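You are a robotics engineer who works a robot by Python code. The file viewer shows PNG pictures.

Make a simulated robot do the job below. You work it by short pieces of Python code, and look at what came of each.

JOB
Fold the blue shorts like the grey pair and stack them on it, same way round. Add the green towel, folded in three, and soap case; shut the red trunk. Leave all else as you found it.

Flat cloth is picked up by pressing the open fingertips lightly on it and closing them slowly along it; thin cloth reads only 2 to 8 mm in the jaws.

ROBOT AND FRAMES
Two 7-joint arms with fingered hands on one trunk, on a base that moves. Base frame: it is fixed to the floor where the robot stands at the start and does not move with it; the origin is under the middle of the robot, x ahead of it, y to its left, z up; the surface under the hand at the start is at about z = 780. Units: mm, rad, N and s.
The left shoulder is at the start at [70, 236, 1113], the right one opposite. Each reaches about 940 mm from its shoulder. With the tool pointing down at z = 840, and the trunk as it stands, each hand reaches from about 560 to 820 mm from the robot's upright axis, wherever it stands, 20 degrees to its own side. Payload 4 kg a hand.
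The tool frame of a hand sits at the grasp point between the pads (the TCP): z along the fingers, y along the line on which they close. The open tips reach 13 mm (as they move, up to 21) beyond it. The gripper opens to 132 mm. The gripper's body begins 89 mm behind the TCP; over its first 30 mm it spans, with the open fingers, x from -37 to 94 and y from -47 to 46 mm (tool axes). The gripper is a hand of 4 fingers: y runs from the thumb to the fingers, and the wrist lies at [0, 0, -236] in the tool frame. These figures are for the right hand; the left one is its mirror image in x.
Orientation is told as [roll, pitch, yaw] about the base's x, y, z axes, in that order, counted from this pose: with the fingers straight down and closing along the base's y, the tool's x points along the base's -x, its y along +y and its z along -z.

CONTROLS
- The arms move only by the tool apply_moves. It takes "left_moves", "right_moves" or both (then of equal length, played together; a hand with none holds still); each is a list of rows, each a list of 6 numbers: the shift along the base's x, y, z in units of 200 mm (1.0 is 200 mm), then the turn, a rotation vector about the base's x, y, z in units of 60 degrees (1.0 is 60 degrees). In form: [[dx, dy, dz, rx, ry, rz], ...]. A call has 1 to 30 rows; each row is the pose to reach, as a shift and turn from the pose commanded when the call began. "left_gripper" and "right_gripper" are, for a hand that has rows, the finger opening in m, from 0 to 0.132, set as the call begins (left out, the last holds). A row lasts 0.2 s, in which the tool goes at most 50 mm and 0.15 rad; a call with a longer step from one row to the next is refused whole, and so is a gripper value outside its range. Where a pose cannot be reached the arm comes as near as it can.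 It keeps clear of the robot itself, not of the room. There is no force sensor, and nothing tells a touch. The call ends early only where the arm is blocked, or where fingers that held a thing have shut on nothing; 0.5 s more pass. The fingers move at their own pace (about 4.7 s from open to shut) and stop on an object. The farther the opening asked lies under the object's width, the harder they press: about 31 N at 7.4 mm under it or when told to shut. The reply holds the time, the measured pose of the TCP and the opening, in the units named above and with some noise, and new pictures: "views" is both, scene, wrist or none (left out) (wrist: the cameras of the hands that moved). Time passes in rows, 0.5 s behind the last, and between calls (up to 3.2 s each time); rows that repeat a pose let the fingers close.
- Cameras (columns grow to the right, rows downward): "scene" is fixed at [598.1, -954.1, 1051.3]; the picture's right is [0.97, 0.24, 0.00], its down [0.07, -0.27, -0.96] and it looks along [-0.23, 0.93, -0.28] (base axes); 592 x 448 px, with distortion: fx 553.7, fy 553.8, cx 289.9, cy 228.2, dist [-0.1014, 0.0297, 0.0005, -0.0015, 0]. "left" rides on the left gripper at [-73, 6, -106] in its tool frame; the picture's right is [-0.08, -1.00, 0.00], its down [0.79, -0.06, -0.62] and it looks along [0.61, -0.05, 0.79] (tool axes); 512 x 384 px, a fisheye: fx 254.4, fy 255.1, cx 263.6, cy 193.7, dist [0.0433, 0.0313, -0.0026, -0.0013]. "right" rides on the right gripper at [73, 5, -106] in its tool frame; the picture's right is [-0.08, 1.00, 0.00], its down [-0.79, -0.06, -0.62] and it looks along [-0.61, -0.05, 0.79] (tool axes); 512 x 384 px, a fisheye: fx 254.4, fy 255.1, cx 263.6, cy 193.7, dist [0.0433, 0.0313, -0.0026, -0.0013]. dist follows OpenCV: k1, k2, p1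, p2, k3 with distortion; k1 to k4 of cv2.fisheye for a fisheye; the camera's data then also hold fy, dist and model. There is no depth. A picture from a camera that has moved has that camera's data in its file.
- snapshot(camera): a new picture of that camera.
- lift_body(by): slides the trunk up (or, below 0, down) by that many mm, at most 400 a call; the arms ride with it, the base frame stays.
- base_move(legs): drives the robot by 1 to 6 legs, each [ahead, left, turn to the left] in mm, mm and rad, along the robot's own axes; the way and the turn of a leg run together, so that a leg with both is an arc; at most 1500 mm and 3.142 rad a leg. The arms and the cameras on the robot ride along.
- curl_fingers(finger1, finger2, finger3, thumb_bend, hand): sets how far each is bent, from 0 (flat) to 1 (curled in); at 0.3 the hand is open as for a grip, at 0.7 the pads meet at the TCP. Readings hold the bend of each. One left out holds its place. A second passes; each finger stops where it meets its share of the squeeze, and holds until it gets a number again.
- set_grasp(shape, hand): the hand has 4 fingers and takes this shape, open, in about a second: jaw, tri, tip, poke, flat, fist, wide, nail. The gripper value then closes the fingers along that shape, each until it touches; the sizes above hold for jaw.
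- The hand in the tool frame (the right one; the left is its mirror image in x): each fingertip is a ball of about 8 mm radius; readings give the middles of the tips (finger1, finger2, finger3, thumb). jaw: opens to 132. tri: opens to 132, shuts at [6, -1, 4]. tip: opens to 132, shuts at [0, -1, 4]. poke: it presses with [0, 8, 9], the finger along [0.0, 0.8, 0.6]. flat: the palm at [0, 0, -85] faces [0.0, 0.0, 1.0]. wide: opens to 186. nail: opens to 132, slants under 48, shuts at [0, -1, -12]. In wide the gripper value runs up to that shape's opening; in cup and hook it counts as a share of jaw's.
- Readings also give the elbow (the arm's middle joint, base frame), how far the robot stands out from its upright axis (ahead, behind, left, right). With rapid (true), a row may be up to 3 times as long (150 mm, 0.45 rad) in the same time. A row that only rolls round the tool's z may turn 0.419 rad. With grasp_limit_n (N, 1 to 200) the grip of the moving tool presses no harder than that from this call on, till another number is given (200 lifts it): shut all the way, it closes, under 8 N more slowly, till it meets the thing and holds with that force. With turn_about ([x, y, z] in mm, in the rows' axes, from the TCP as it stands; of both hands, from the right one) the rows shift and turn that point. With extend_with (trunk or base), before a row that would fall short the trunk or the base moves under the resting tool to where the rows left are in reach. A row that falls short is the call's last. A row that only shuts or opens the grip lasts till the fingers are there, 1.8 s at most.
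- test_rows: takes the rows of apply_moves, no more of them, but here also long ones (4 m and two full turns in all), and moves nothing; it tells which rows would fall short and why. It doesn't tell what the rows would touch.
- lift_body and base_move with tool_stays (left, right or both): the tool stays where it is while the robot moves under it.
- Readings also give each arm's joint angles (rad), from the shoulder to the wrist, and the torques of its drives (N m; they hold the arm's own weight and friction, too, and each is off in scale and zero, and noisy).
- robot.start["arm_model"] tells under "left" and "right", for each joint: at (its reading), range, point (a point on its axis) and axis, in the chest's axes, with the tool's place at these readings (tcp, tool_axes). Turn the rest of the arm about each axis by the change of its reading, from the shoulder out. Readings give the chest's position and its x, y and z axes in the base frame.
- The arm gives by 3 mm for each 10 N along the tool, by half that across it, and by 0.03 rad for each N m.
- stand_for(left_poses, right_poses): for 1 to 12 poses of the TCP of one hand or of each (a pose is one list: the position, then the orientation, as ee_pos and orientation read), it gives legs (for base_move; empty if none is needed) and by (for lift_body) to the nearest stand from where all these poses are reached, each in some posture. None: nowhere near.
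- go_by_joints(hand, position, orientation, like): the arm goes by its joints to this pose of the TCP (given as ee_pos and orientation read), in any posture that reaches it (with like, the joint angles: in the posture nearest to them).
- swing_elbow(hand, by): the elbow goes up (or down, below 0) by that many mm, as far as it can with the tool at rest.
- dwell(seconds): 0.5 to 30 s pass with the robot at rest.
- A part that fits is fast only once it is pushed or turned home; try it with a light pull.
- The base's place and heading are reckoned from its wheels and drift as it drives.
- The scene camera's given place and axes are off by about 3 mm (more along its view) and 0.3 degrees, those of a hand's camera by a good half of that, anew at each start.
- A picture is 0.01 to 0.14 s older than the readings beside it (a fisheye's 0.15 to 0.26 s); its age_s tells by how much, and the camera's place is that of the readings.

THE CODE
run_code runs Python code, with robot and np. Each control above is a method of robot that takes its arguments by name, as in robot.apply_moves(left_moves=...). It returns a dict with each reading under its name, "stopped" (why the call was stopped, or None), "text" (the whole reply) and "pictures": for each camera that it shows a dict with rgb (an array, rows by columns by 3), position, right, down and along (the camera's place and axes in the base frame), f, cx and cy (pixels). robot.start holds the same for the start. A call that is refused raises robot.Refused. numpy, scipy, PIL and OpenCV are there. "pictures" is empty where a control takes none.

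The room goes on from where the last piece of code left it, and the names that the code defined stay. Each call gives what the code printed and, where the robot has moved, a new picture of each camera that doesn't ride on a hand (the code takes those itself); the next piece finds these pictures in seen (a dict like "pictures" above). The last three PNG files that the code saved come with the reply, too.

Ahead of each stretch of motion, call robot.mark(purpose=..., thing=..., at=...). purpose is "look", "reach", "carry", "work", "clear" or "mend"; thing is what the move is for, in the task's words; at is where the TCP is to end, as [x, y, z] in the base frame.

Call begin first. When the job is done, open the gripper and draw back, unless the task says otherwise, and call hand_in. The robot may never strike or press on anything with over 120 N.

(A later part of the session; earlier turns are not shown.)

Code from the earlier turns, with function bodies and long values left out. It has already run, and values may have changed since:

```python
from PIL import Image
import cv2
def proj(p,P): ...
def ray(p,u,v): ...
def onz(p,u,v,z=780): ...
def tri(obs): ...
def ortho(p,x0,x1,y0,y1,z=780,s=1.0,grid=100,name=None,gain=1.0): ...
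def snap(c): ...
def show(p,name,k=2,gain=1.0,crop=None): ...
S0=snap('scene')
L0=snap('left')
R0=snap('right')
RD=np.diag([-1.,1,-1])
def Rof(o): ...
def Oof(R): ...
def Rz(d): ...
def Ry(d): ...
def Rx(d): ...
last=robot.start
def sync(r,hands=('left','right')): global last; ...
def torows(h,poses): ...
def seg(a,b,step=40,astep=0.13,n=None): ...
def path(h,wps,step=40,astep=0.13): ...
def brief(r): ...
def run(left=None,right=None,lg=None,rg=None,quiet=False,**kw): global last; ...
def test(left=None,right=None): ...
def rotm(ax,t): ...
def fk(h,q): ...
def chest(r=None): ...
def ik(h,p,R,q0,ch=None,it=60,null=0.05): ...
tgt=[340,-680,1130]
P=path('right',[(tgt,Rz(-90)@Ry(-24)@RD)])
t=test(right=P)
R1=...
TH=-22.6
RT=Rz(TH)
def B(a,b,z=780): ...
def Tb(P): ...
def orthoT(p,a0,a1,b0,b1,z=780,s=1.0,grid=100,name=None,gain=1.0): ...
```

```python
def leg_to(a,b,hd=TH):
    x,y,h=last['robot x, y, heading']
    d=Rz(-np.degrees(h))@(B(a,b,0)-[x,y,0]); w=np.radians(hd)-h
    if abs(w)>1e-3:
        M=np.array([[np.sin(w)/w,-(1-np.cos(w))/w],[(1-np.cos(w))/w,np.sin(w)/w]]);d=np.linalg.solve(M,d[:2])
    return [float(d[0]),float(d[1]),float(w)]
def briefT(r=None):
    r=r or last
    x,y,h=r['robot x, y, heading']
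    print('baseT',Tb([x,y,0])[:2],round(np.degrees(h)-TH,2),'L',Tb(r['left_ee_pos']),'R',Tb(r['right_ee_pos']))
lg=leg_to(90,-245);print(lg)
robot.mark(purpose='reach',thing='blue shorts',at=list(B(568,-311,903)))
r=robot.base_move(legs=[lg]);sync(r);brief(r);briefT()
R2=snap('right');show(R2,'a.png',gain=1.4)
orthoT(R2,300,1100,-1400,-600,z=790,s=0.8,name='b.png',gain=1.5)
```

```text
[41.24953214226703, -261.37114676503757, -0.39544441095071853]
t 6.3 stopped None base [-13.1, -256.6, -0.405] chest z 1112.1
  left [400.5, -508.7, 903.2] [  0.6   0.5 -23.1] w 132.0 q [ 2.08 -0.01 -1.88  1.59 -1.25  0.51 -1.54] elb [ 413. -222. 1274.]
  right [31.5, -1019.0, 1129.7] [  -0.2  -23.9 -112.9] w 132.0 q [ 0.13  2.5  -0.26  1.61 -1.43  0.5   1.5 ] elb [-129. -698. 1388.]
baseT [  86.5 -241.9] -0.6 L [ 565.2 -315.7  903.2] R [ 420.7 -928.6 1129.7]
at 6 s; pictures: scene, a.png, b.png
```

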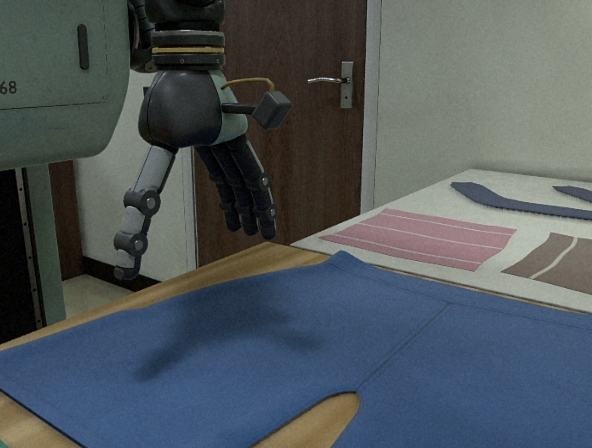

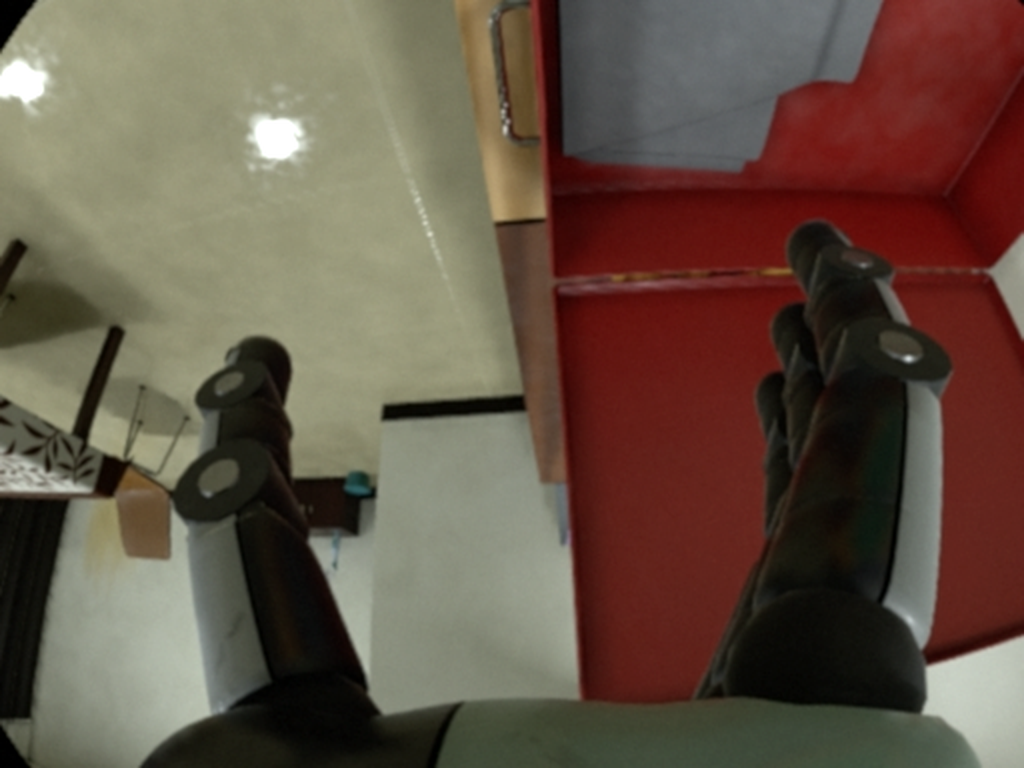

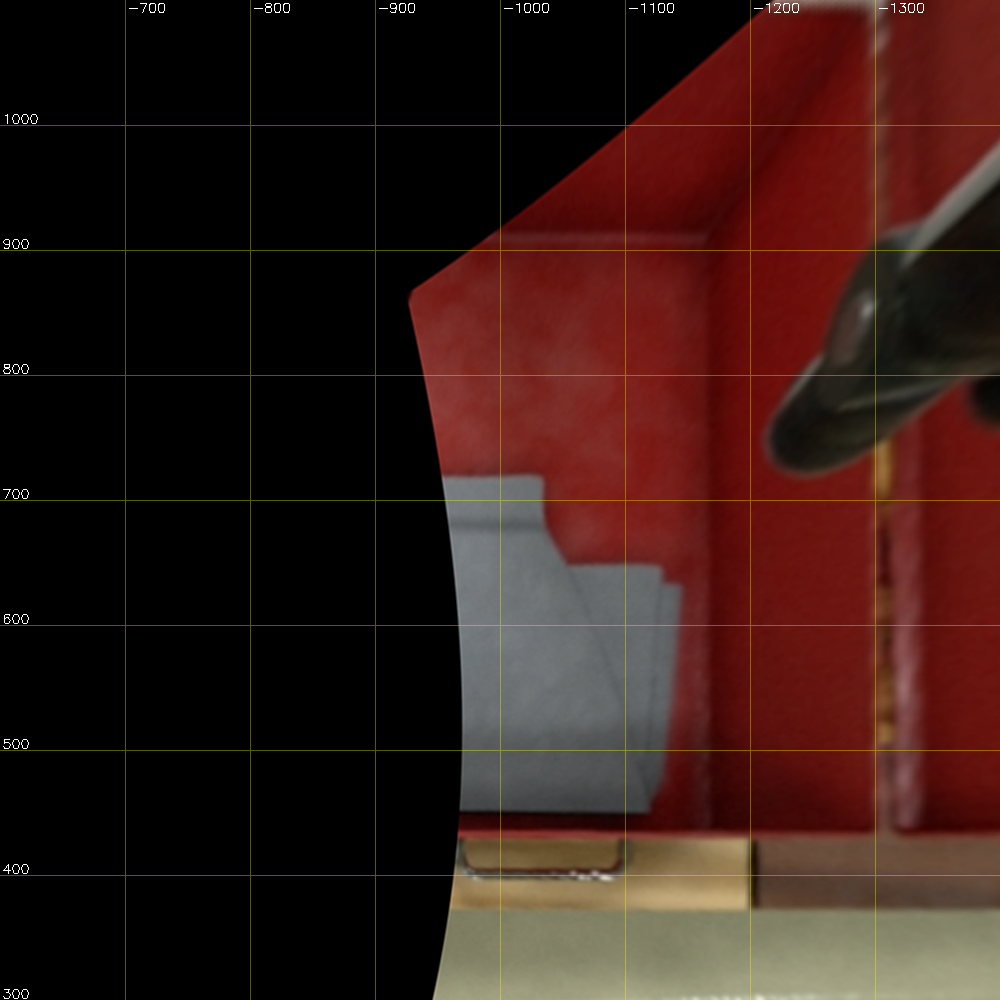

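```python
def RTd(yaw=0,pitch=0,roll=0): return RT@Rz(yaw)@Ry(pitch)@Rx(roll)@RD
tgt=B(540,-915,1040)
P=path('right',[(tgt,RTd(-90,3))])
t=test(right=P)
if 'every row' in t['text']:
    robot.mark(purpose='look',thing='grey shorts',at=list(tgt))
    r=run(right=P)
    R3=snap('right');show(R3,'a.png',gain=1.4)
    orthoT(R3,380,980,-1250,-700,z=790,s=0.6,name='b.png',gain=1.6)
```

```text
every row is in reach
right fingertips at the last pose, as now bent (base frame): [[225.0, -1058.0, 1037.0], [216.0, -1079.0, 1036.0], [207.0, -1100.0, 1035.0], [79.0, -1022.0, 1037.0]]
t 7.5 stopped None base [-12.9, -256.6, -0.405] chest z 1111.6
  left [401.3, -508.2, 903.1] [  0.5   0.4 -23. ] w 132.0 q [ 2.09 -0.01 -1.88  1.6  -1.25  0.51 -1.53] elb [ 414. -220. 1275.]
  right [148.1, -1051.8, 1039.8] [  -0.2    3.  -112.3] w 132.0 q [-0.53  2.47 -0.22  0.99 -1.27  1.16  1.32] elb [  21. -772. 1326.]
at 7 s; pictures: scene, a.png, b.png
```

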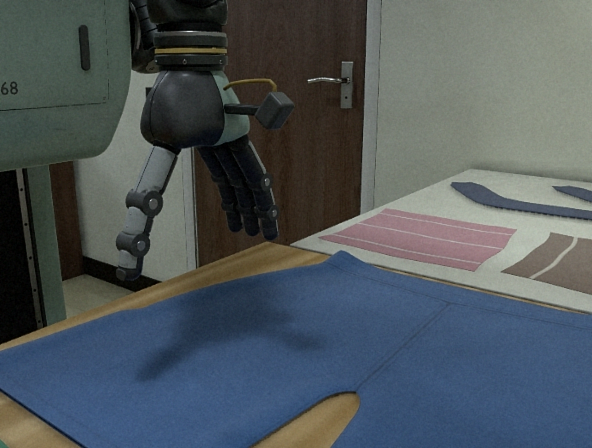

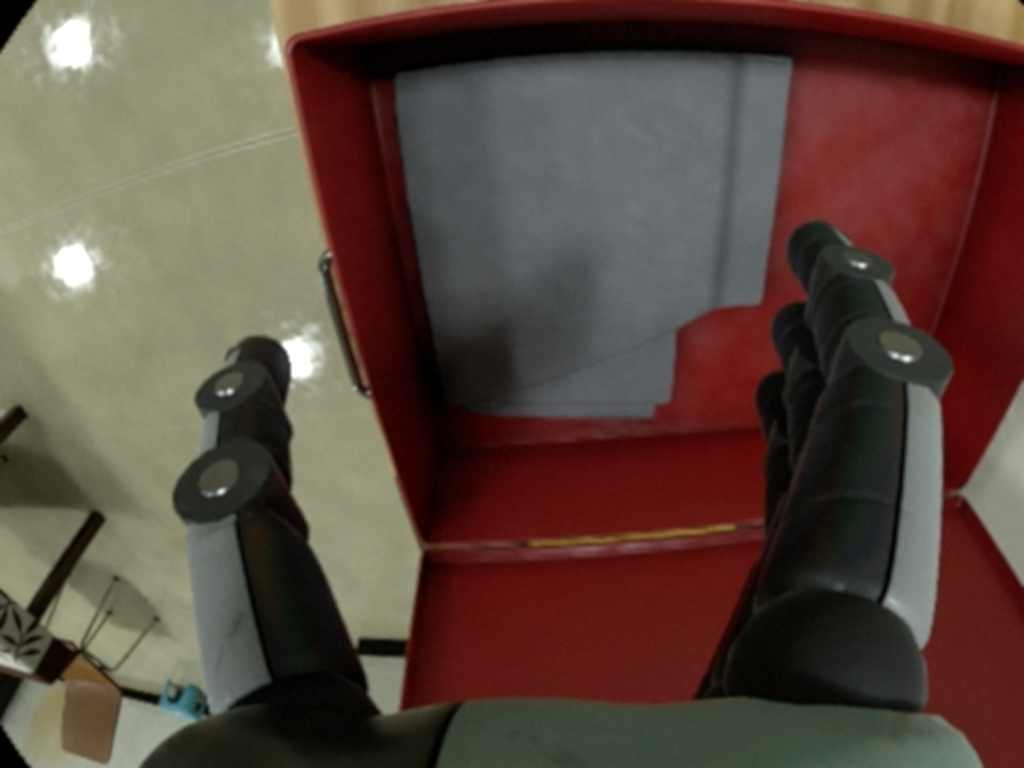

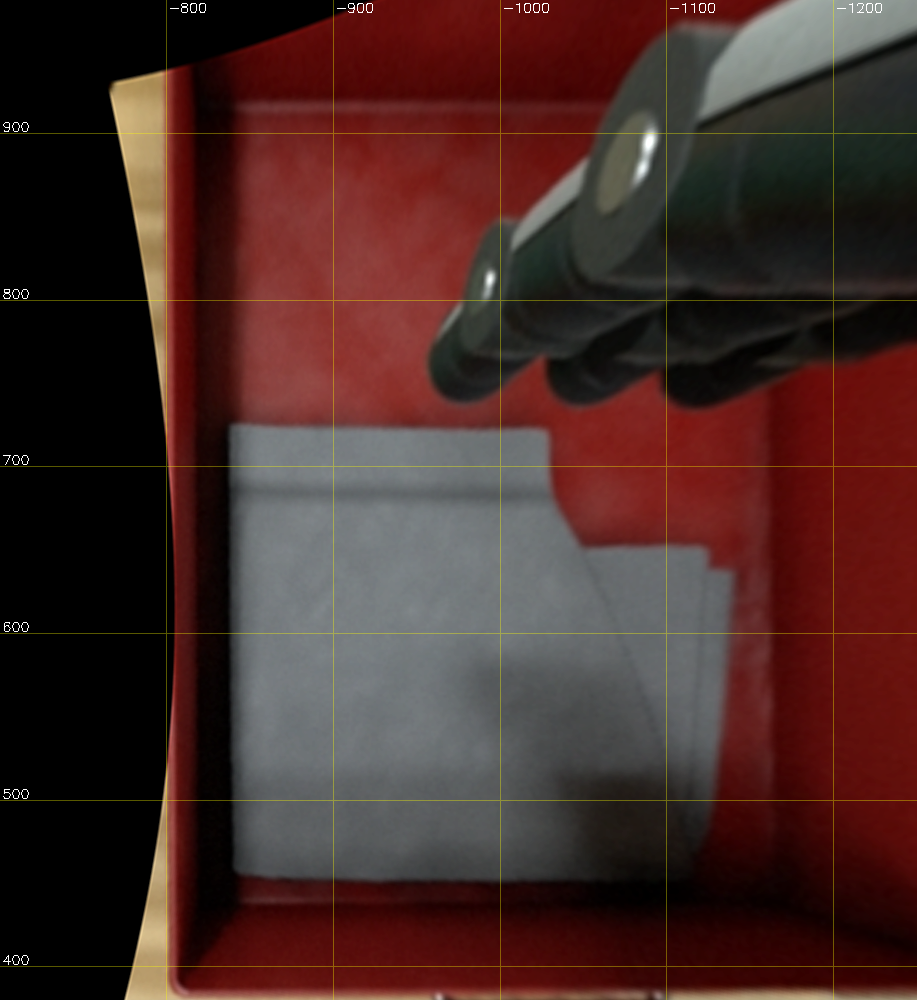

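```python
def snapavg(c,n=8):
    ps=[snap(c) for i in range(n)]
    p=dict(ps[0]);p['rgbf']=np.mean([q['rgb'].astype(float) for q in ps],0);p['rgb']=p['rgbf'].round().astype(np.uint8)
    for k in ('position','right','down','along'): p[k]=np.mean([q[k] for q in ps],0)
    return p
R3=snapavg('right',16)
q=dict(R3);g=R3['rgbf'][...,1:].mean(2)
q['rgb']=np.repeat(np.clip((g-45)*3,0,255)[...,None],3,2).astype(np.uint8)
orthoT(q,420,780,-1180,-800,z=790,s=0.35,name='a.png',grid=0)
hp=g-cv2.GaussianBlur(g,(0,0),3)
q['rgb']=np.repeat(np.clip(128+hp*25,0,255)[...,None],3,2).astype(np.uint8)
orthoT(q,420,780,-1180,-800,z=790,s=0.35,name='b.png',grid=0)
def tt(n,obs):
    X,e=tri([(p,u/2,v/2) for p,u,v in obs]);print(n,Tb(X),e)
tt('waist corner',[(R3,761,304),(R2,854,81)])
tt('hem corner',[(R3,670,404),(R2,760,160)])
tt('hinge near',[(R3,424,547),(R2,555,283)])
tt('hinge far',[(R3,957,493),(R2,990,270)])
tt('hinge far',[(R3,957,493),(R2,990,270),(R1,586,466)])
tt('rim near-left',[(R3,288,42),(R1,276,303)])
tt('floor far right',[(R2,946,195),(R1,579,408)])
```

```text
waist corner [  731.4 -1038.4   775.6] [np.float64(1.1), np.float64(0.9)]
hem corner [  658.  -1139.3   775.5] [np.float64(0.7), np.float64(0.6)]
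hinge near [  433.7 -1185.8   892.8] [np.float64(0.7), np.float64(0.6)]
hinge far [  942.7 -1188.3   884.8] [np.float64(0.4), np.float64(0.3)]
hinge far [  916.7 -1167.6   903.1] [np.float64(1.4), np.float64(0.9), np.float64(0.8)]
rim near-left [ 432.5 -818.3  901.3] [np.float64(3.1), np.float64(1.4)]
floor far right [  909.3 -1161.1   794.9] [np.float64(0.5), np.float64(0.3)]
at 7 s; pictures: a.png, b.png
```

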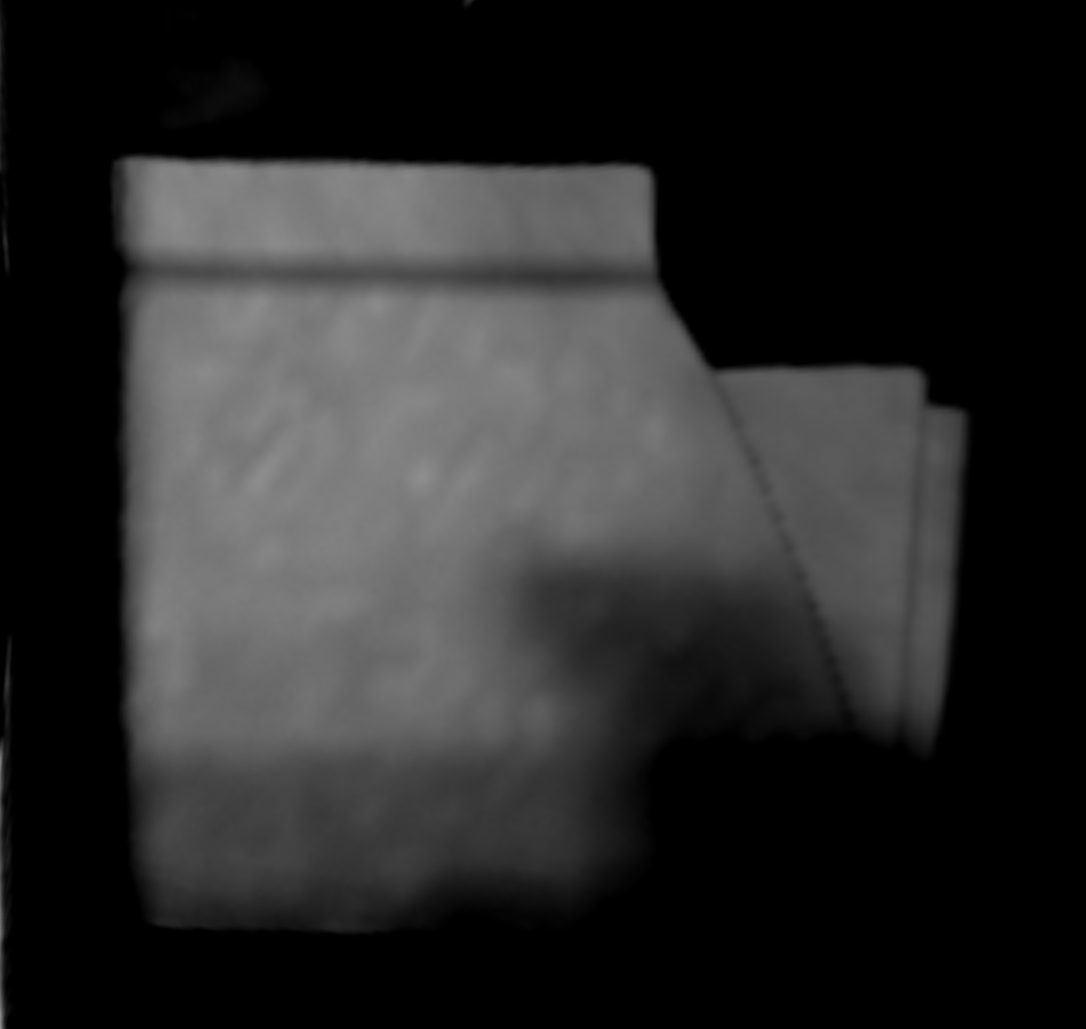

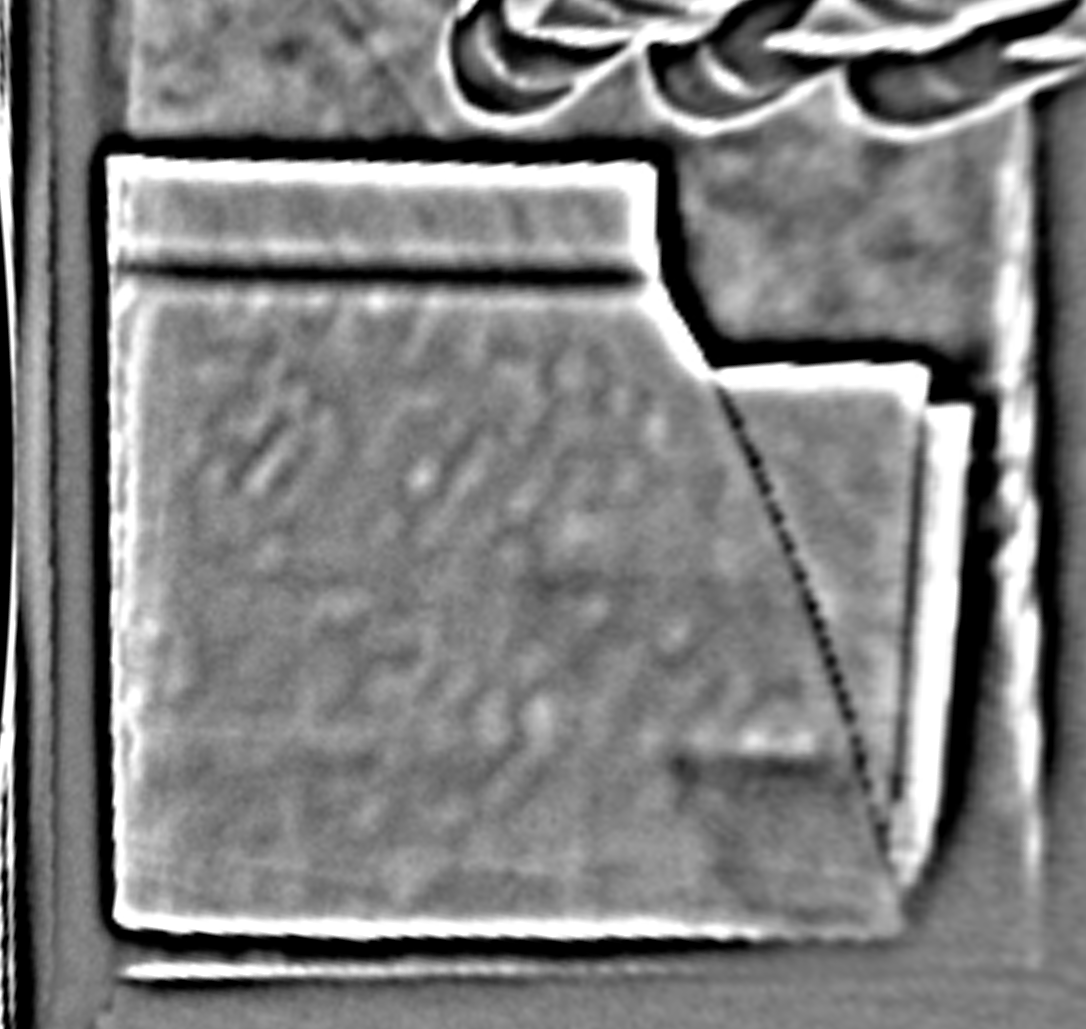

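```python
for v in (170,250,295):
    for u in (63,105,115):
        w=ray(S0,u,v);print(u,v,[np.round(S0['position']+w*(y-S0['position'][1])/w[1]) for y in (-90,0,90)])
for u,v in [(190,90),(180,130),(150,143),(60,143)]:
    w=ray(S0,u,v);print('chest',u,v,[np.round(S0['position']+w*(y-S0['position'][1])/w[1]) for y in (-150,0,150)])
tgt=B(275,-790,1000)
P=path('right',[(tgt,RTd(25,0))])
t=test(right=P)
```

```text
63 170 [array([-45., -90., 875.]), array([-112.,    0.,  856.]), array([-179.,   90.,  838.])]
105 170 [array([ 43., -90., 878.]), array([-14.,  -0., 860.]), array([-72.,  90., 842.])]
115 170 [array([ 64., -90., 879.]), array([  8.,   0., 861.]), array([-47.,  90., 843.])]
63 250 [array([-66., -90., 718.]), array([-135.,    0.,  683.]), array([-204.,   90.,  649.])]
105 250 [array([ 28., -90., 726.]), array([-32.,   0., 692.]), array([-91.,  90., 658.])]
115 250 [array([ 49., -90., 727.]), array([ -8.,   0., 694.]), array([-65.,  90., 660.])]
63 295 [array([-79., -90., 623.]), array([-149.,    0.,  578.]), array([-220.,   90.,  534.])]
105 295 [array([ 18., -90., 633.]), array([-43.,   0., 590.]), array([-103.,   90.,  546.])]
115 295 [array([ 40., -90., 636.]), array([-18.,   0., 593.]), array([-77.,  90., 549.])]
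chest 190 90 [array([ 242., -150., 1020.]), array([ 176.,    0., 1015.]), array([ 109.,  150., 1009.])]
chest 180 130 [array([ 222., -150.,  959.]), array([152.,   0., 942.]), array([ 82., 150., 924.])]
chest 150 143 [array([ 169., -150.,  937.]), array([ 89.,   0., 916.]), array([  8., 150., 895.])]
chest 60 143 [array([  -1., -150.,  933.]), array([-113.,    0.,  911.]), array([-225.,  150.,  889.])]
every row is in reach
right fingertips at the last pose, as now bent (base frame): [[-75.0, -760.0, 996.0], [-52.0, -759.0, 996.0], [-29.0, -758.0, 996.0], [-46.0, -908.0, 997.0]]
at 7 s; pictures: scene
```

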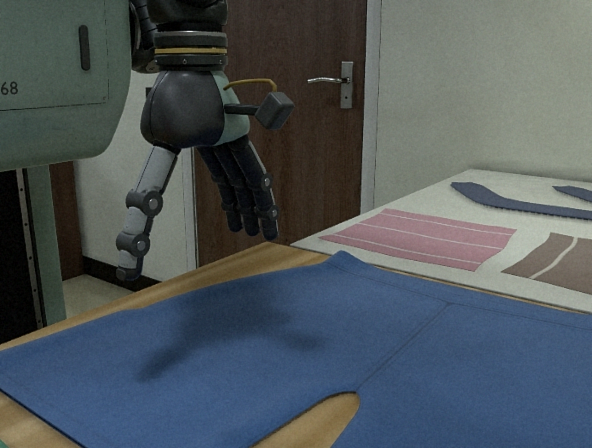

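```python
tgt=B(270,-790,970)
P=path('right',[(tgt,RTd(20,0))])
t=test(right=P)
if 'every row' in t['text']:
    robot.mark(purpose='look',thing='room under the table',at=list(tgt))
    r=run(right=P)
    R4=snapavg('right',4);show(R4,'a.png',gain=1.8)
    orthoT(R4,0,1000,-1500,300,z=0,s=1.6,name='b.png',gain=2)
    orthoT(R4,300,1100,-1200,0,z=780,s=1.1,name='c.png',gain=1.3)
```

```text
every row is in reach
right fingertips at the last pose, as now bent (base frame): [[-73.0, -756.0, 966.0], [-50.0, -757.0, 966.0], [-27.0, -759.0, 966.0], [-57.0, -906.0, 967.0]]
t 11.0 stopped None base [-13.0, -256.6, -0.405] chest z 1111.8
  left [401.3, -507.2, 903.7] [  0.5   0.4 -23. ] w 132.0 q [ 2.08 -0.01 -1.88  1.59 -1.25  0.51 -1.54] elb [ 413. -221. 1274.]
  right [-53.5, -830.8, 970.8] [ 0.3 -0.3 -2.5] w 132.0 q [ 0.74  2.52 -0.78  2.28 -1.24  0.62 -0.23] elb [-279. -640. 1327.]
at 11 s; pictures: scene, a.png, b.png, c.png
```

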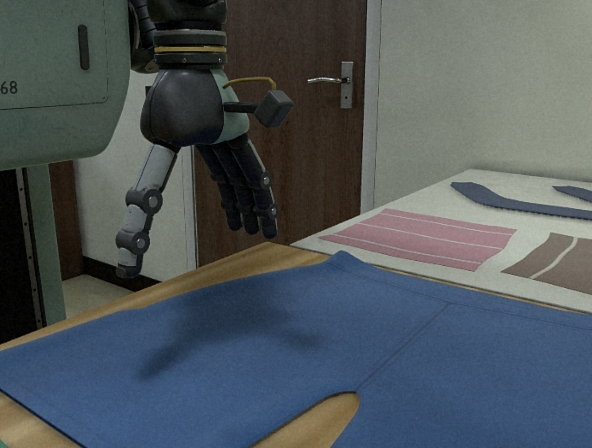

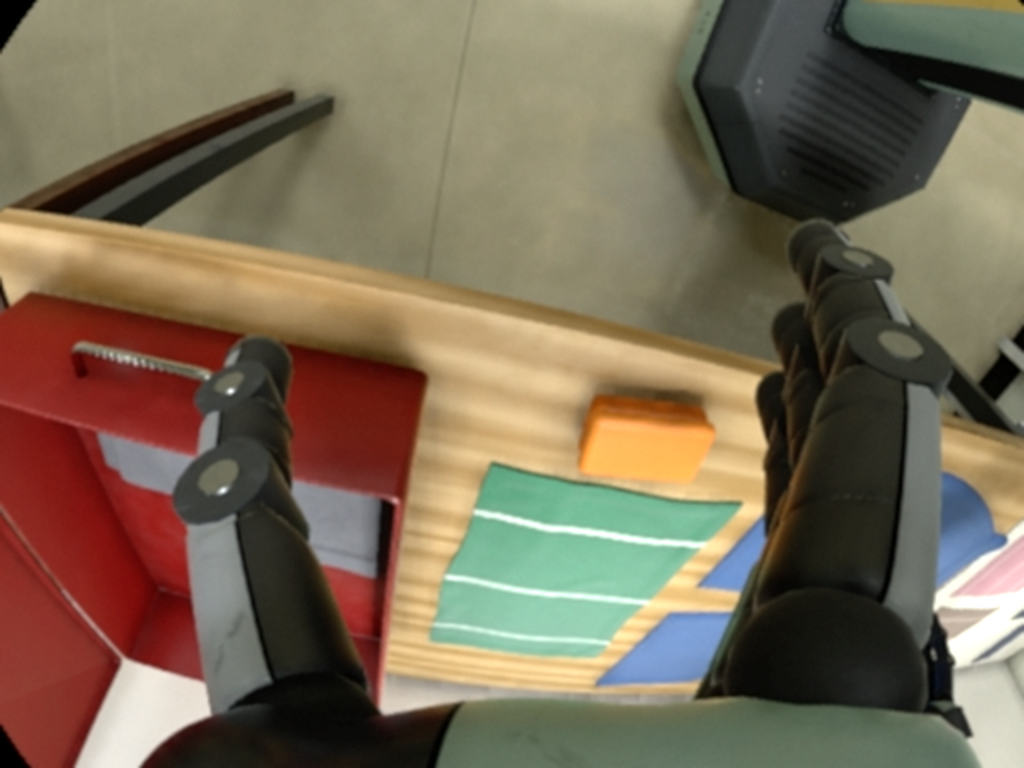

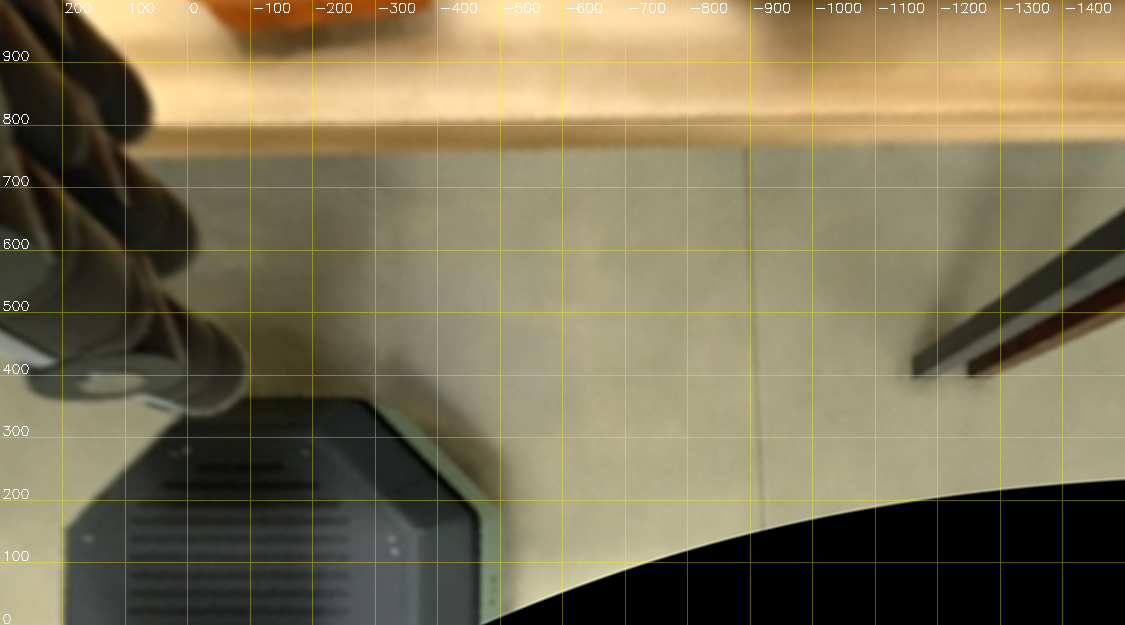

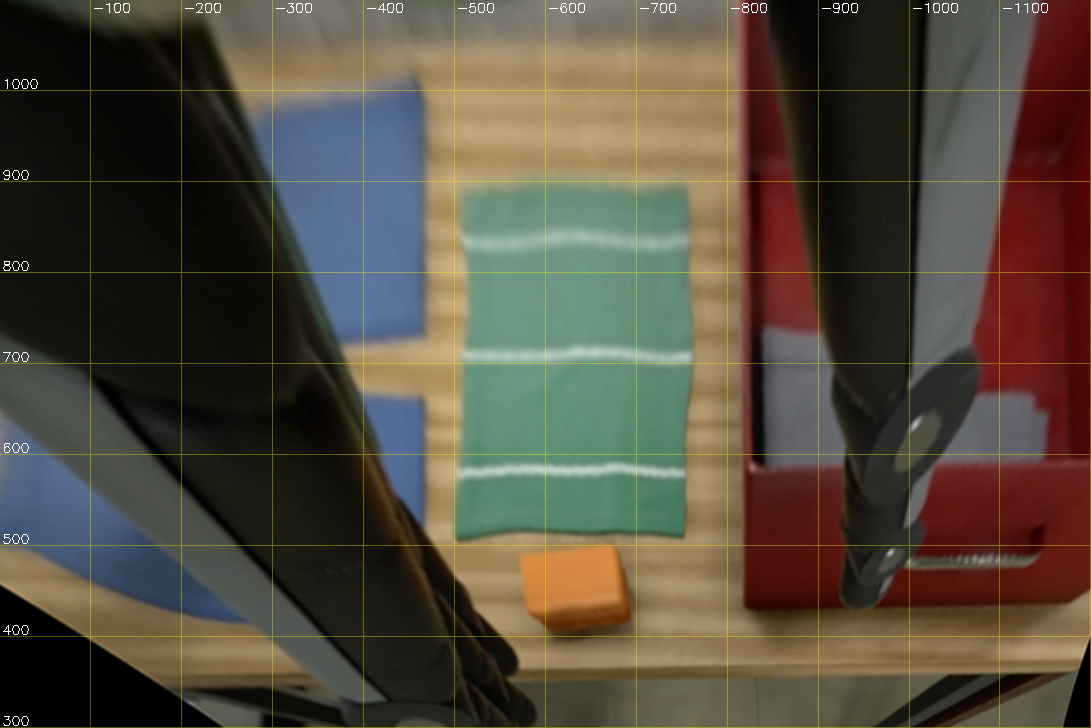

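```python
def chestat(a,b,z=1112,hd=0): 
    return (B(a+3,b-2,z),RT@Rz(hd))
qL=last['left_joint angles'];qR=last['right_joint angles']
def follow(h,poses,q,ch):
    worst=(0,0)
    for p,R in poses:
        q,e,ea,pts=ik(h,p,R,q,ch,it=25); worst=max(worst,(round(e,1),round(ea,3)))
    return q,worst,pts
qRn=[1.0,1.0,1.0,1.6,-1.2,0.5,0]
for A in (230,260,290):
  for z in (1112,1200,1280):
    ch=chestat(A,-325,z)
    q,e,ea,pts=ik('right',B(990,-450,790),RTd(90),qR,ch,it=200)
    q2,e2,ea2,pts2=ik('left',B(890,-20,790),RTd(90),qL,ch,it=200)
    print(A,z,'R',np.round(q,2),round(e,1),round(ea,2),Tb(pts[3]),'L',np.round(q2,2),round(e2,1))
print()
for A in (0,50,100):
  for z in (1112,1200,1280):
    ch=chestat(A,-325,z)
    q,e,ea,pts=ik('right',B(440,-450,810),RTd(90),qR,ch,it=200)
    q2,e2,ea2,pts2=ik('left',B(540,-20,810),RTd(90),qL,ch,it=200)
    print(A,z,'R',np.round(q,2),round(e,1),round(ea,2),Tb(pts[3]),'L',np.round(q2,2),round(e2,1))
show(R4,'a.png',k=5,gain=2.5,crop=(380,90,512,260))
```

```text
230 1112 R [-1.13  2.55  0.65  0.99 -0.82  0.71 -0.47] 286.6 0.59 [ 580.1 -739.5 1218.1] L [ 1.78  0.48 -2.12  1.04 -1.27  0.38 -1.01] 0.0
230 1200 R [-1.13  2.55  0.57  1.02 -0.62  0.63 -0.36] 322.6 0.63 [ 579.6 -741.3 1304.2] L [ 1.56  0.47 -1.98  0.91 -1.23  0.24 -1.08] 0.0
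230 1280 R [-1.13  2.55  0.51  1.04 -0.48  0.55 -0.29] 374.9 0.68 [ 579.2 -742.6 1383. ] L [ 1.36  0.38 -1.85  0.65 -1.19  0.16 -1.23] 0.0
260 1112 R [-1.13  2.55  0.75  1.06 -0.92  0.63 -0.52] 253.2 0.53 [ 610.4 -737.6 1220.4] L [ 1.82  0.58 -2.1   1.25 -1.27  0.32 -0.91] 0.0
260 1200 R [-1.13  2.55  0.63  1.1  -0.69  0.57 -0.39] 291.1 0.58 [ 610.  -739.9 1305.6] L [ 1.58  0.58 -1.97  1.13 -1.22  0.17 -0.98] 0.0
260 1280 R [-1.13  2.55  0.55  1.12 -0.53  0.49 -0.31] 345.4 0.64 [ 609.5 -741.7 1383.8] L [ 1.37  0.52 -1.83  0.94 -1.18  0.06 -1.11] 0.0
290 1112 R [-1.13  2.55  0.82  1.15 -0.98  0.55 -0.52] 220.6 0.47 [ 640.6 -736.2 1222.3] L [ 1.84  0.67 -2.09  1.42 -1.26  0.26 -0.84] 0.0
290 1200 R [-1.13  2.55  0.68  1.19 -0.74  0.5  -0.4 ] 260.9 0.53 [ 640.2 -738.9 1306.8] L [ 1.6   0.66 -1.96  1.31 -1.22  0.12 -0.91] 0.0
290 1280 R [-1.13  2.55  0.58  1.2  -0.57  0.43 -0.32] 317.5 0.6 [ 639.7 -741.  1384.5] L [ 1.37  0.62 -1.83  1.15 -1.17  0.   -1.02] 0.0

0 1112 R [-1.13  2.55  1.09  2.1  -1.16  0.18 -0.03] 27.8 0.09 [ 350.1 -732.2 1229.7] L [ 1.95  0.81 -2.11  1.72 -1.28  0.22 -0.7 ] 0.0
0 1200 R [-1.13  2.55  0.86  2.05 -0.92  0.04 -0.04] 76.3 0.21 [ 350.6 -735.6 1311.2] L [ 1.68  0.82 -1.99  1.63 -1.23  0.05 -0.76] 0.0
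0 1280 R [-1.13  2.55  0.7   1.98 -0.72 -0.06 -0.06] 144.4 0.34 [ 350.3 -738.6 1387.1] L [ 1.43  0.79 -1.86  1.5  -1.18 -0.07 -0.86] 0.0
50 1112 R [-1.13  2.55  1.12  2.27 -1.16  0.14  0.11] 17.8 0.07 [ 399.9 -731.9 1230.4] L [ 2.    0.91 -2.12  1.92 -1.29  0.17 -0.61] 0.0
50 1200 R [-1.13  2.55  0.86  2.2  -0.93 -0.05  0.08] 67.2 0.2 [ 400.6 -735.5 1311.3] L [ 1.69  0.92 -1.99  1.84 -1.24 -0.01 -0.67] 0.0
50 1280 R [-1.13  2.55  0.69  2.12 -0.73 -0.17  0.03] 137.2 0.34 [ 400.2 -738.7 1387. ] L [ 1.41  0.9  -1.85  1.71 -1.19 -0.15 -0.78] 0.0
100 1112 R [-1.13  2.55  1.15  2.43 -1.17  0.09  0.27] 15.6 0.07 [ 449.8 -731.5 1231.3] L [ 2.04  1.01 -2.13  2.12 -1.31  0.13 -0.52] 0.0
100 1200 R [-1.13  2.55  0.87  2.35 -0.94 -0.14  0.21] 66.6 0.21 [ 450.6 -735.4 1311.5] L [ 1.69  1.02 -1.99  2.03 -1.26 -0.08 -0.59] 0.0
100 1280 R [ 1.44  0.52 -2.02  2.16 -1.19 -0.37  0.02] 0.0 0.0 [ 480.8 -709.5 1227.9] L [ 1.38  0.99 -1.84  1.89 -1.19 -0.23 -0.71] 0.0
at 11 s; pictures: a.png
```

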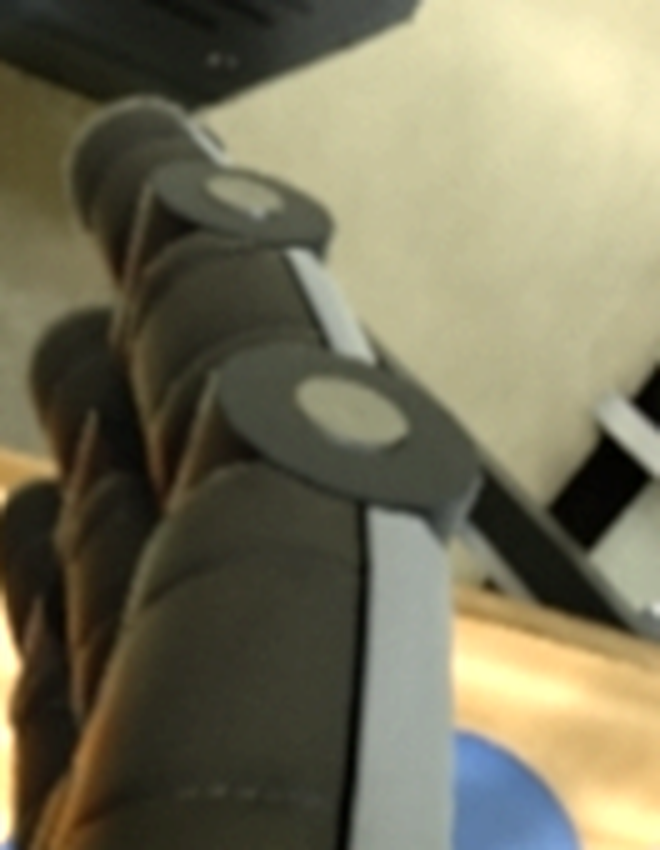

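```python
qRn=[1.7,0.5,-2.0,1.2,-1.2,0.2,0]
for A in (230,260,290):
  for z in (1112,1200):
    ch=chestat(A,-325,z)
    q,e,ea,pts=ik('right',B(990,-450,790),RTd(90),qRn,ch,it=200)
    print(A,z,'R',np.round(q,2),round(e,1),round(ea,2),Tb(pts[3]))
for A in (0,50,100):
  for z in (1112,1200):
    ch=chestat(A,-325,z)
    q,e,ea,pts=ik('right',B(440,-450,810),RTd(90),qRn,ch,it=200)
    print(A,z,'R',np.round(q,2),round(e,1),round(ea,2),Tb(pts[3]))
c,C=chest()
q1,e,ea,pts=ik('right',B(740,-400,930),RTd(90),qRn,it=200);print(np.round(q1,2),e)
for t in np.linspace(0,1,11):
    tp,tR,pts,_=fk('right',np.array(qR)*(1-t)+q1*t);print(round(t,1),Tb(C@tp+c),Tb(C@pts[3]+c),np.round(RT.T@C@tR[:,2],2))
# leg of table: intersect rays with plane a=398
for u,v in [(380+480/5,90+470/5),(380+600/5,90+600/5),(380+470/5,90+520/5),(380+530/5,90+595/5)]:
    w=RT.T@ray(R4,u,v);o=RT.T@R4['position'];print([np.round(o+w*(a-o[0])/w[0]) for a in (398,430)])
```

```text
230 1112 R [ 1.66 -0.21 -2.55  0.32 -0.87  1.2  -0.61] 114.5 0.29 [ 637.2 -471.9 1116.4]
230 1200 R [ 1.51 -0.2  -2.55  0.26 -0.69  1.16 -0.46] 127.3 0.35 [ 635.2 -475.6 1155.9]
260 1112 R [ 1.66 -0.18 -2.55  0.38 -1.06  1.03 -0.77] 46.0 0.11 [ 669.3 -480.5 1117.3]
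260 1200 R [ 1.47 -0.21 -2.55  0.24 -0.95  0.99 -0.72] 57.4 0.15 [ 662.  -472.  1141.3]
290 1112 R [ 1.7  -0.03 -2.25  0.6  -1.26  0.64 -0.88] 0.0 0.0 [ 705.8 -524.4 1139.3]
290 1200 R [ 1.52 -0.1  -2.36  0.44 -1.12  0.67 -0.86] 0.0 0.0 [ 702.  -503.6 1163.4]
0 1112 R [ 1.96  0.52 -2.02  2.09 -1.19  0.17 -0.04] 0.0 0.0 [ 367.1 -707.1 1221.7]
0 1200 R [ 1.71  0.51 -2.01  2.   -1.18 -0.04 -0.12] 0.0 0.0 [ 385.9 -704.7 1232.1]
50 1112 R [ 1.98  0.54 -2.01  2.27 -1.18  0.13  0.11] 0.0 0.0 [ 412.4 -713.6 1225.4]
50 1200 R [ 1.71  0.52 -2.02  2.17 -1.18 -0.1   0.02] 0.0 0.0 [ 433.5 -709.7 1232.7]
100 1112 R [ 1.98  0.53 -1.98  2.43 -1.18  0.09  0.27] 0.0 0.0 [ 461.9 -712.5 1228.2]
100 1200 R [ 1.71  0.51 -2.04  2.32 -1.19 -0.17  0.17] 0.0 0.0 [ 485.4 -705.9 1232.1]
[ 2.08  0.17 -2.25  1.09 -1.29  0.71 -0.73] 3.113442275577916e-13
0.0 [ 267.3 -785.8  972.4] [ -12.3 -697.7 1327.4] [ 0.    0.01 -1.  ]
0.1 [ 315.  -769.7  923.8] [   4.3 -757.  1261.5] [ 0.09  0.23 -0.97]
0.2 [ 369.9 -739.2  881.3] [  44.8 -799.8 1198. ] [ 0.13  0.42 -0.9 ]
0.3 [ 427.5 -695.5  848.3] [ 105.5 -823.8 1145.4] [ 0.1   0.56 -0.82]
0.4 [ 483.  -642.1  826.4] [ 179.7 -828.  1110.4] [ 0.03  0.64 -0.76]
0.5 [ 533.  -585.1  815.2] [ 259.1 -812.6 1096.6] [-0.06  0.67 -0.74]
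0.6 [ 576.8 -530.7  813.6] [ 334.7 -778.9 1104.4] [-0.15  0.63 -0.76]
0.7 [ 616.5 -484.3  821.2] [ 398.5 -729.1 1131.2] [-0.2   0.53 -0.82]
0.8 [ 655.9 -448.6  839.9] [ 443.8 -666.3 1171.7] [-0.21  0.39 -0.9 ]
0.9 [ 697.5 -422.3  874.4] [ 466.9 -594.2 1218.6] [-0.14  0.2  -0.97]
1.0 [ 740. -400.  930.] [ 466.7 -516.6 1264.3] [ 0.  0. -1.]
[array([398.,  14., 502.]), array([430., 147., 410.])]
[array([398.,  16., 638.]), array([430., 149., 567.])]
[array([398., -93., 594.]), array([430.,  22., 516.])]
[array([ 398., -101.,  665.]), array([430.,  12., 598.])]
at 11 s; pictures: none, as the robot has not moved
```

```python
tgt=B(675,45,900)
P=path('left',[(tgt,RTd(90))])
t=test(left=P)
if 'every row' in t['text']:
    robot.mark(purpose='reach',thing='blue shorts',at=list(tgt))
    r=run(left=P,lg=60)
    print(r['left_fingertips'],r['left_bend'])
    tg=B(720,-345,1010)
    q1,e,ea,pts=ik('right',tg,RTd(90),qRn,it=200);print(np.round(q1,2),e,ea)
    for t in np.linspace(0,1,11):
        tp,tR,pts,_=fk('right',np.array(last['right_joint angles'])*(1-t)+q1*t);print(round(t,1),Tb(C@tp+c),Tb(C@pts[3]+c),np.round(RT.T@C@tR[:,2],2))
```

```text
every row is in reach
left fingertips at the last pose, as now bent (base frame): [[581.0, -166.0, 896.0], [572.0, -187.0, 896.0], [563.0, -209.0, 896.0], [710.0, -245.0, 897.0]]
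t 14.5 stopped None base [-13.0, -256.6, -0.405] chest z 1112.3
  left [640.4, -216.2, 900.6] [ 0.  -0.2 67.3] w 60.2 q [ 2.14  0.65 -2.19  1.53 -1.34  0.45 -0.77] elb [ 454.    5. 1254.]
  right [-53.0, -831.0, 971.1] [ 0.4 -0.2 -2.7] w 132.0 q [ 0.74  2.52 -0.78  2.27 -1.24  0.61 -0.23] elb [-278. -641. 1328.]
[[-23.6, 37.8, 6.1], [-0.3, 38.1, 5.3], [23.7, 37.9, 5.4], [0.2, -40.2, 4.0]] [0.52, 0.52, 0.52, 0.52]
[ 2.25  0.02 -2.33  1.07 -1.3   0.93 -0.67] 1.8691461090676719e-13 3.7315499157889095e-16
0.0 [ 267.5 -787.3  972.2] [ -11.8 -698.  1327.5] [ 0.    0.01 -1.  ]
0.1 [ 318.9 -763.1  922.7] [   5.3 -760.3 1256.3] [ 0.1   0.26 -0.96]
0.2 [ 378.1 -723.5  884.1] [  50.3 -803.8 1189.2] [ 0.13  0.48 -0.87]
0.3 [ 438.9 -670.5  859.2] [ 117.9 -826.1 1136.8] [ 0.09  0.63 -0.77]
0.4 [ 495.4 -609.1  848.1] [ 199.3 -826.  1106.6] [-0.    0.72 -0.7 ]
0.5 [ 543.8 -545.6  848.7] [ 283.6 -804.2 1102.2] [-0.11  0.73 -0.67]
0.6 [ 583.9 -486.9  858.2] [ 359.6 -762.4 1122.6] [-0.21  0.68 -0.71]
0.7 [ 618.9 -437.9  875.8] [ 417.9 -703.7 1162.8] [-0.27  0.56 -0.78]
0.8 [ 652.8 -400.4  903.5] [ 451.9 -632.  1214.4] [-0.26  0.4  -0.88]
0.9 [ 687.5 -371.9  946.5] [ 458.8 -551.8 1267.7] [-0.17  0.21 -0.96]
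1.0 [ 719.9 -346.1 1009.7] [ 440.  -468.2 1312.8] [ 0.  0. -1.]
at 15 s; pictures: scene
```

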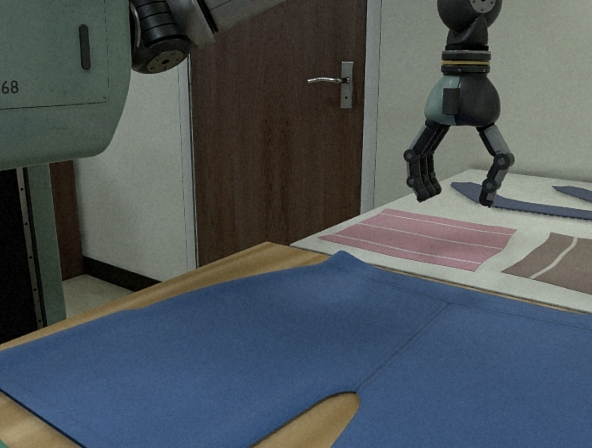

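```python
tg=B(720,-345,980)
q1,e,ea,pts=ik('right',tg,RTd(90),qRn,it=200);print(np.round(q1,2),e,ea)
robot.mark(purpose='reach',thing='blue shorts',at=list(tg))
try:
    r=robot.go_by_joints(hand='right',position=list(tg),orientation=list(Oof(RTd(90))),like=list(q1))
    sync(r,['right']);brief(r);briefT()
    R5=snapavg('right',4);L5=snapavg('left',4)
    orthoT(R5,330,1130,-700,200,z=780,s=0.9,name='a.png',gain=1.3)
    orthoT(L5,330,1130,-700,200,z=780,s=0.9,name='b.png',gain=1.3)
except robot.Refused as e: print(e)
```

```text
[ 2.19  0.07 -2.28  1.12 -1.28  0.84 -0.63] 1.7053025658242404e-13 4.230539070231088e-16
t 20.9 stopped None base [-13.0, -256.6, -0.405] chest z 1113.1
  left [641.0, -215.0, 900.1] [ 0.  -0.1 67.3] w 60.2 q [ 2.14  0.66 -2.19  1.54 -1.34  0.44 -0.77] elb [ 453.    7. 1255.]
  right [532.4, -594.9, 980.3] [-0.1 -0.1 67.2] w 132.0 q [ 2.18  0.09 -2.21  1.14 -1.33  0.78 -0.64] elb [ 228. -626. 1298.]
baseT [  86.6 -241.9] -0.6 L [674.4  47.8 900.1] R [ 720.1 -344.6  980.3]
at 21 s; pictures: scene, a.png, b.png
```

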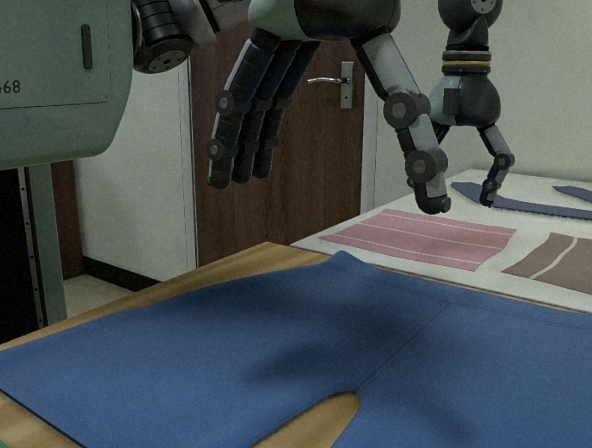

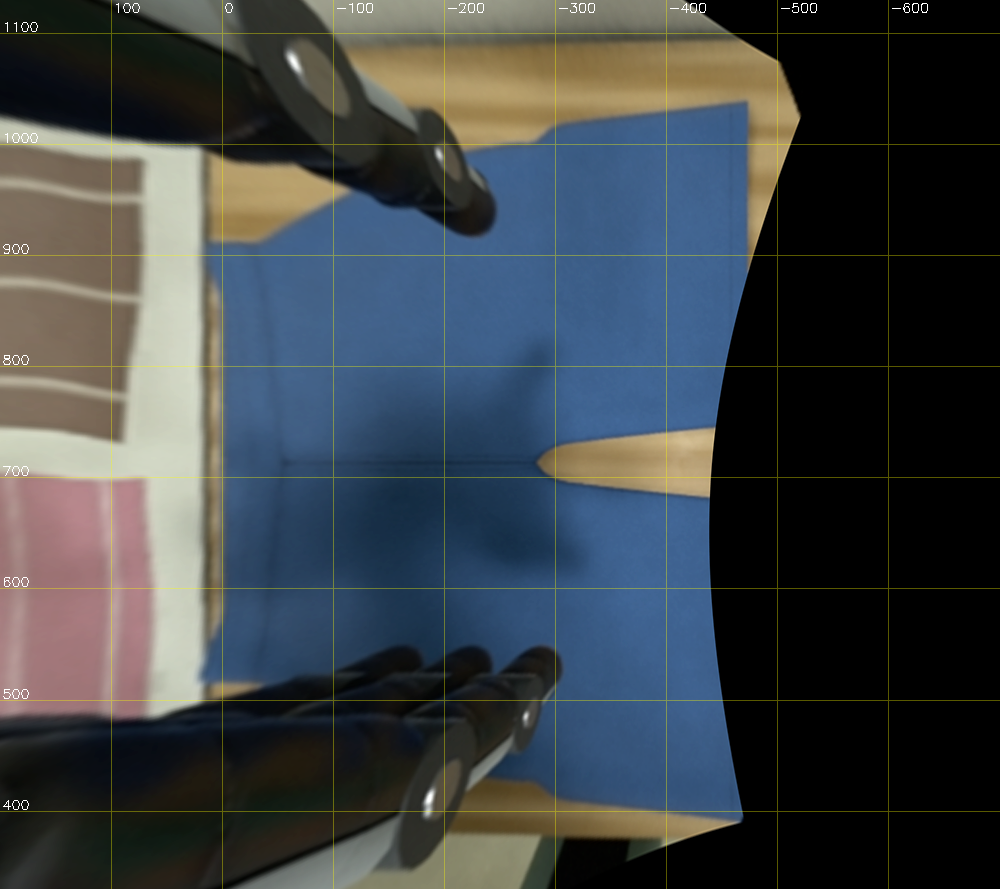

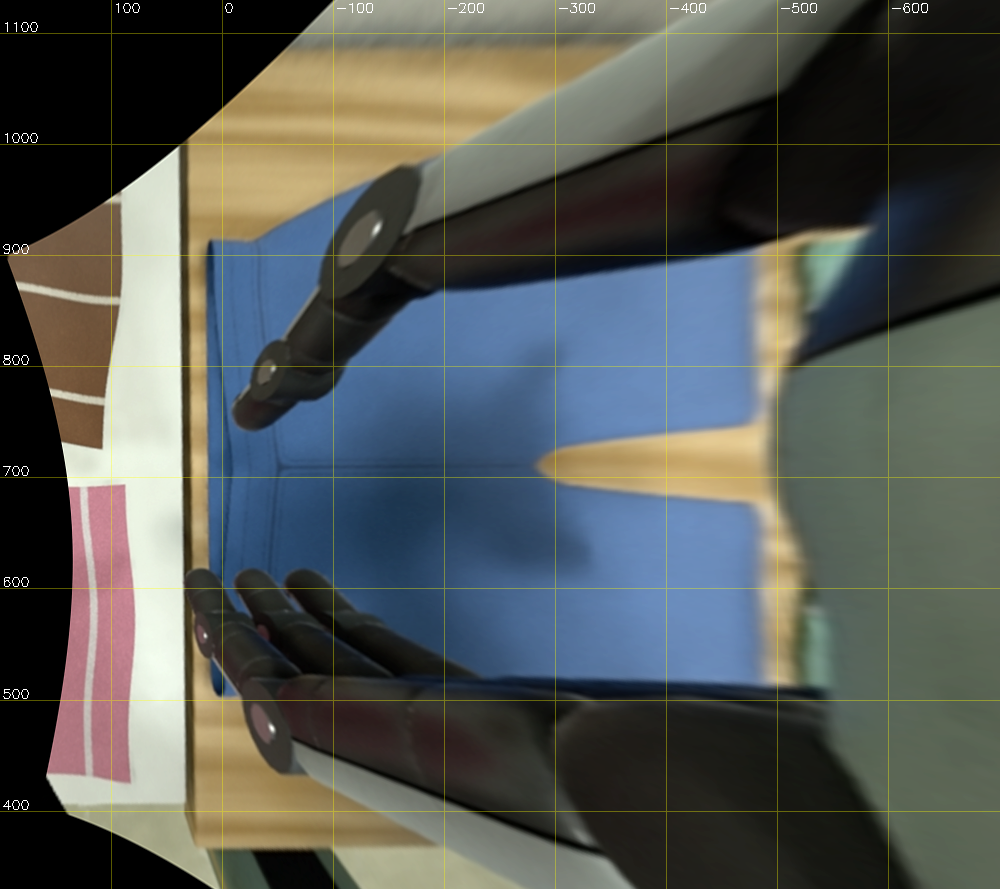

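```python
lg=leg_to(305,-335);print(lg)
robot.mark(purpose='reach',thing='blue shorts',at=list(B(938,-433,980)))
r=robot.base_move(legs=[lg]);sync(r);brief(r);briefT()
R6=snapavg('right',4);L6=snapavg('left',4)
orthoT(R6,600,1130,-600,100,z=780,s=0.7,name='a.png',gain=1.3)
orthoT(L6,600,1130,-600,100,z=780,s=0.7,name='b.png',gain=1.3)
```

```text
[218.8809323547459, -91.95492883458623, 0.0105555890492815]
t 23.3 stopped None base [155.4, -426.4, -0.381] chest z 1113.0
  left [806.4, -371.3, 899.9] [ 0.1 -0.1 68.2] w 60.2 q [ 2.14  0.66 -2.19  1.54 -1.34  0.44 -0.77] elb [ 615. -152. 1255.]
  right [704.0, -753.1, 979.4] [ 0.  -0.1 68.2] w 132.0 q [ 2.18  0.09 -2.22  1.13 -1.33  0.78 -0.64] elb [ 401. -788. 1298.]
baseT [ 307.3 -333.9] 0.77 L [887.2 -32.9 899.9] R [ 939.4 -424.7  979.4]
at 23 s; pictures: scene, a.png, b.png
```

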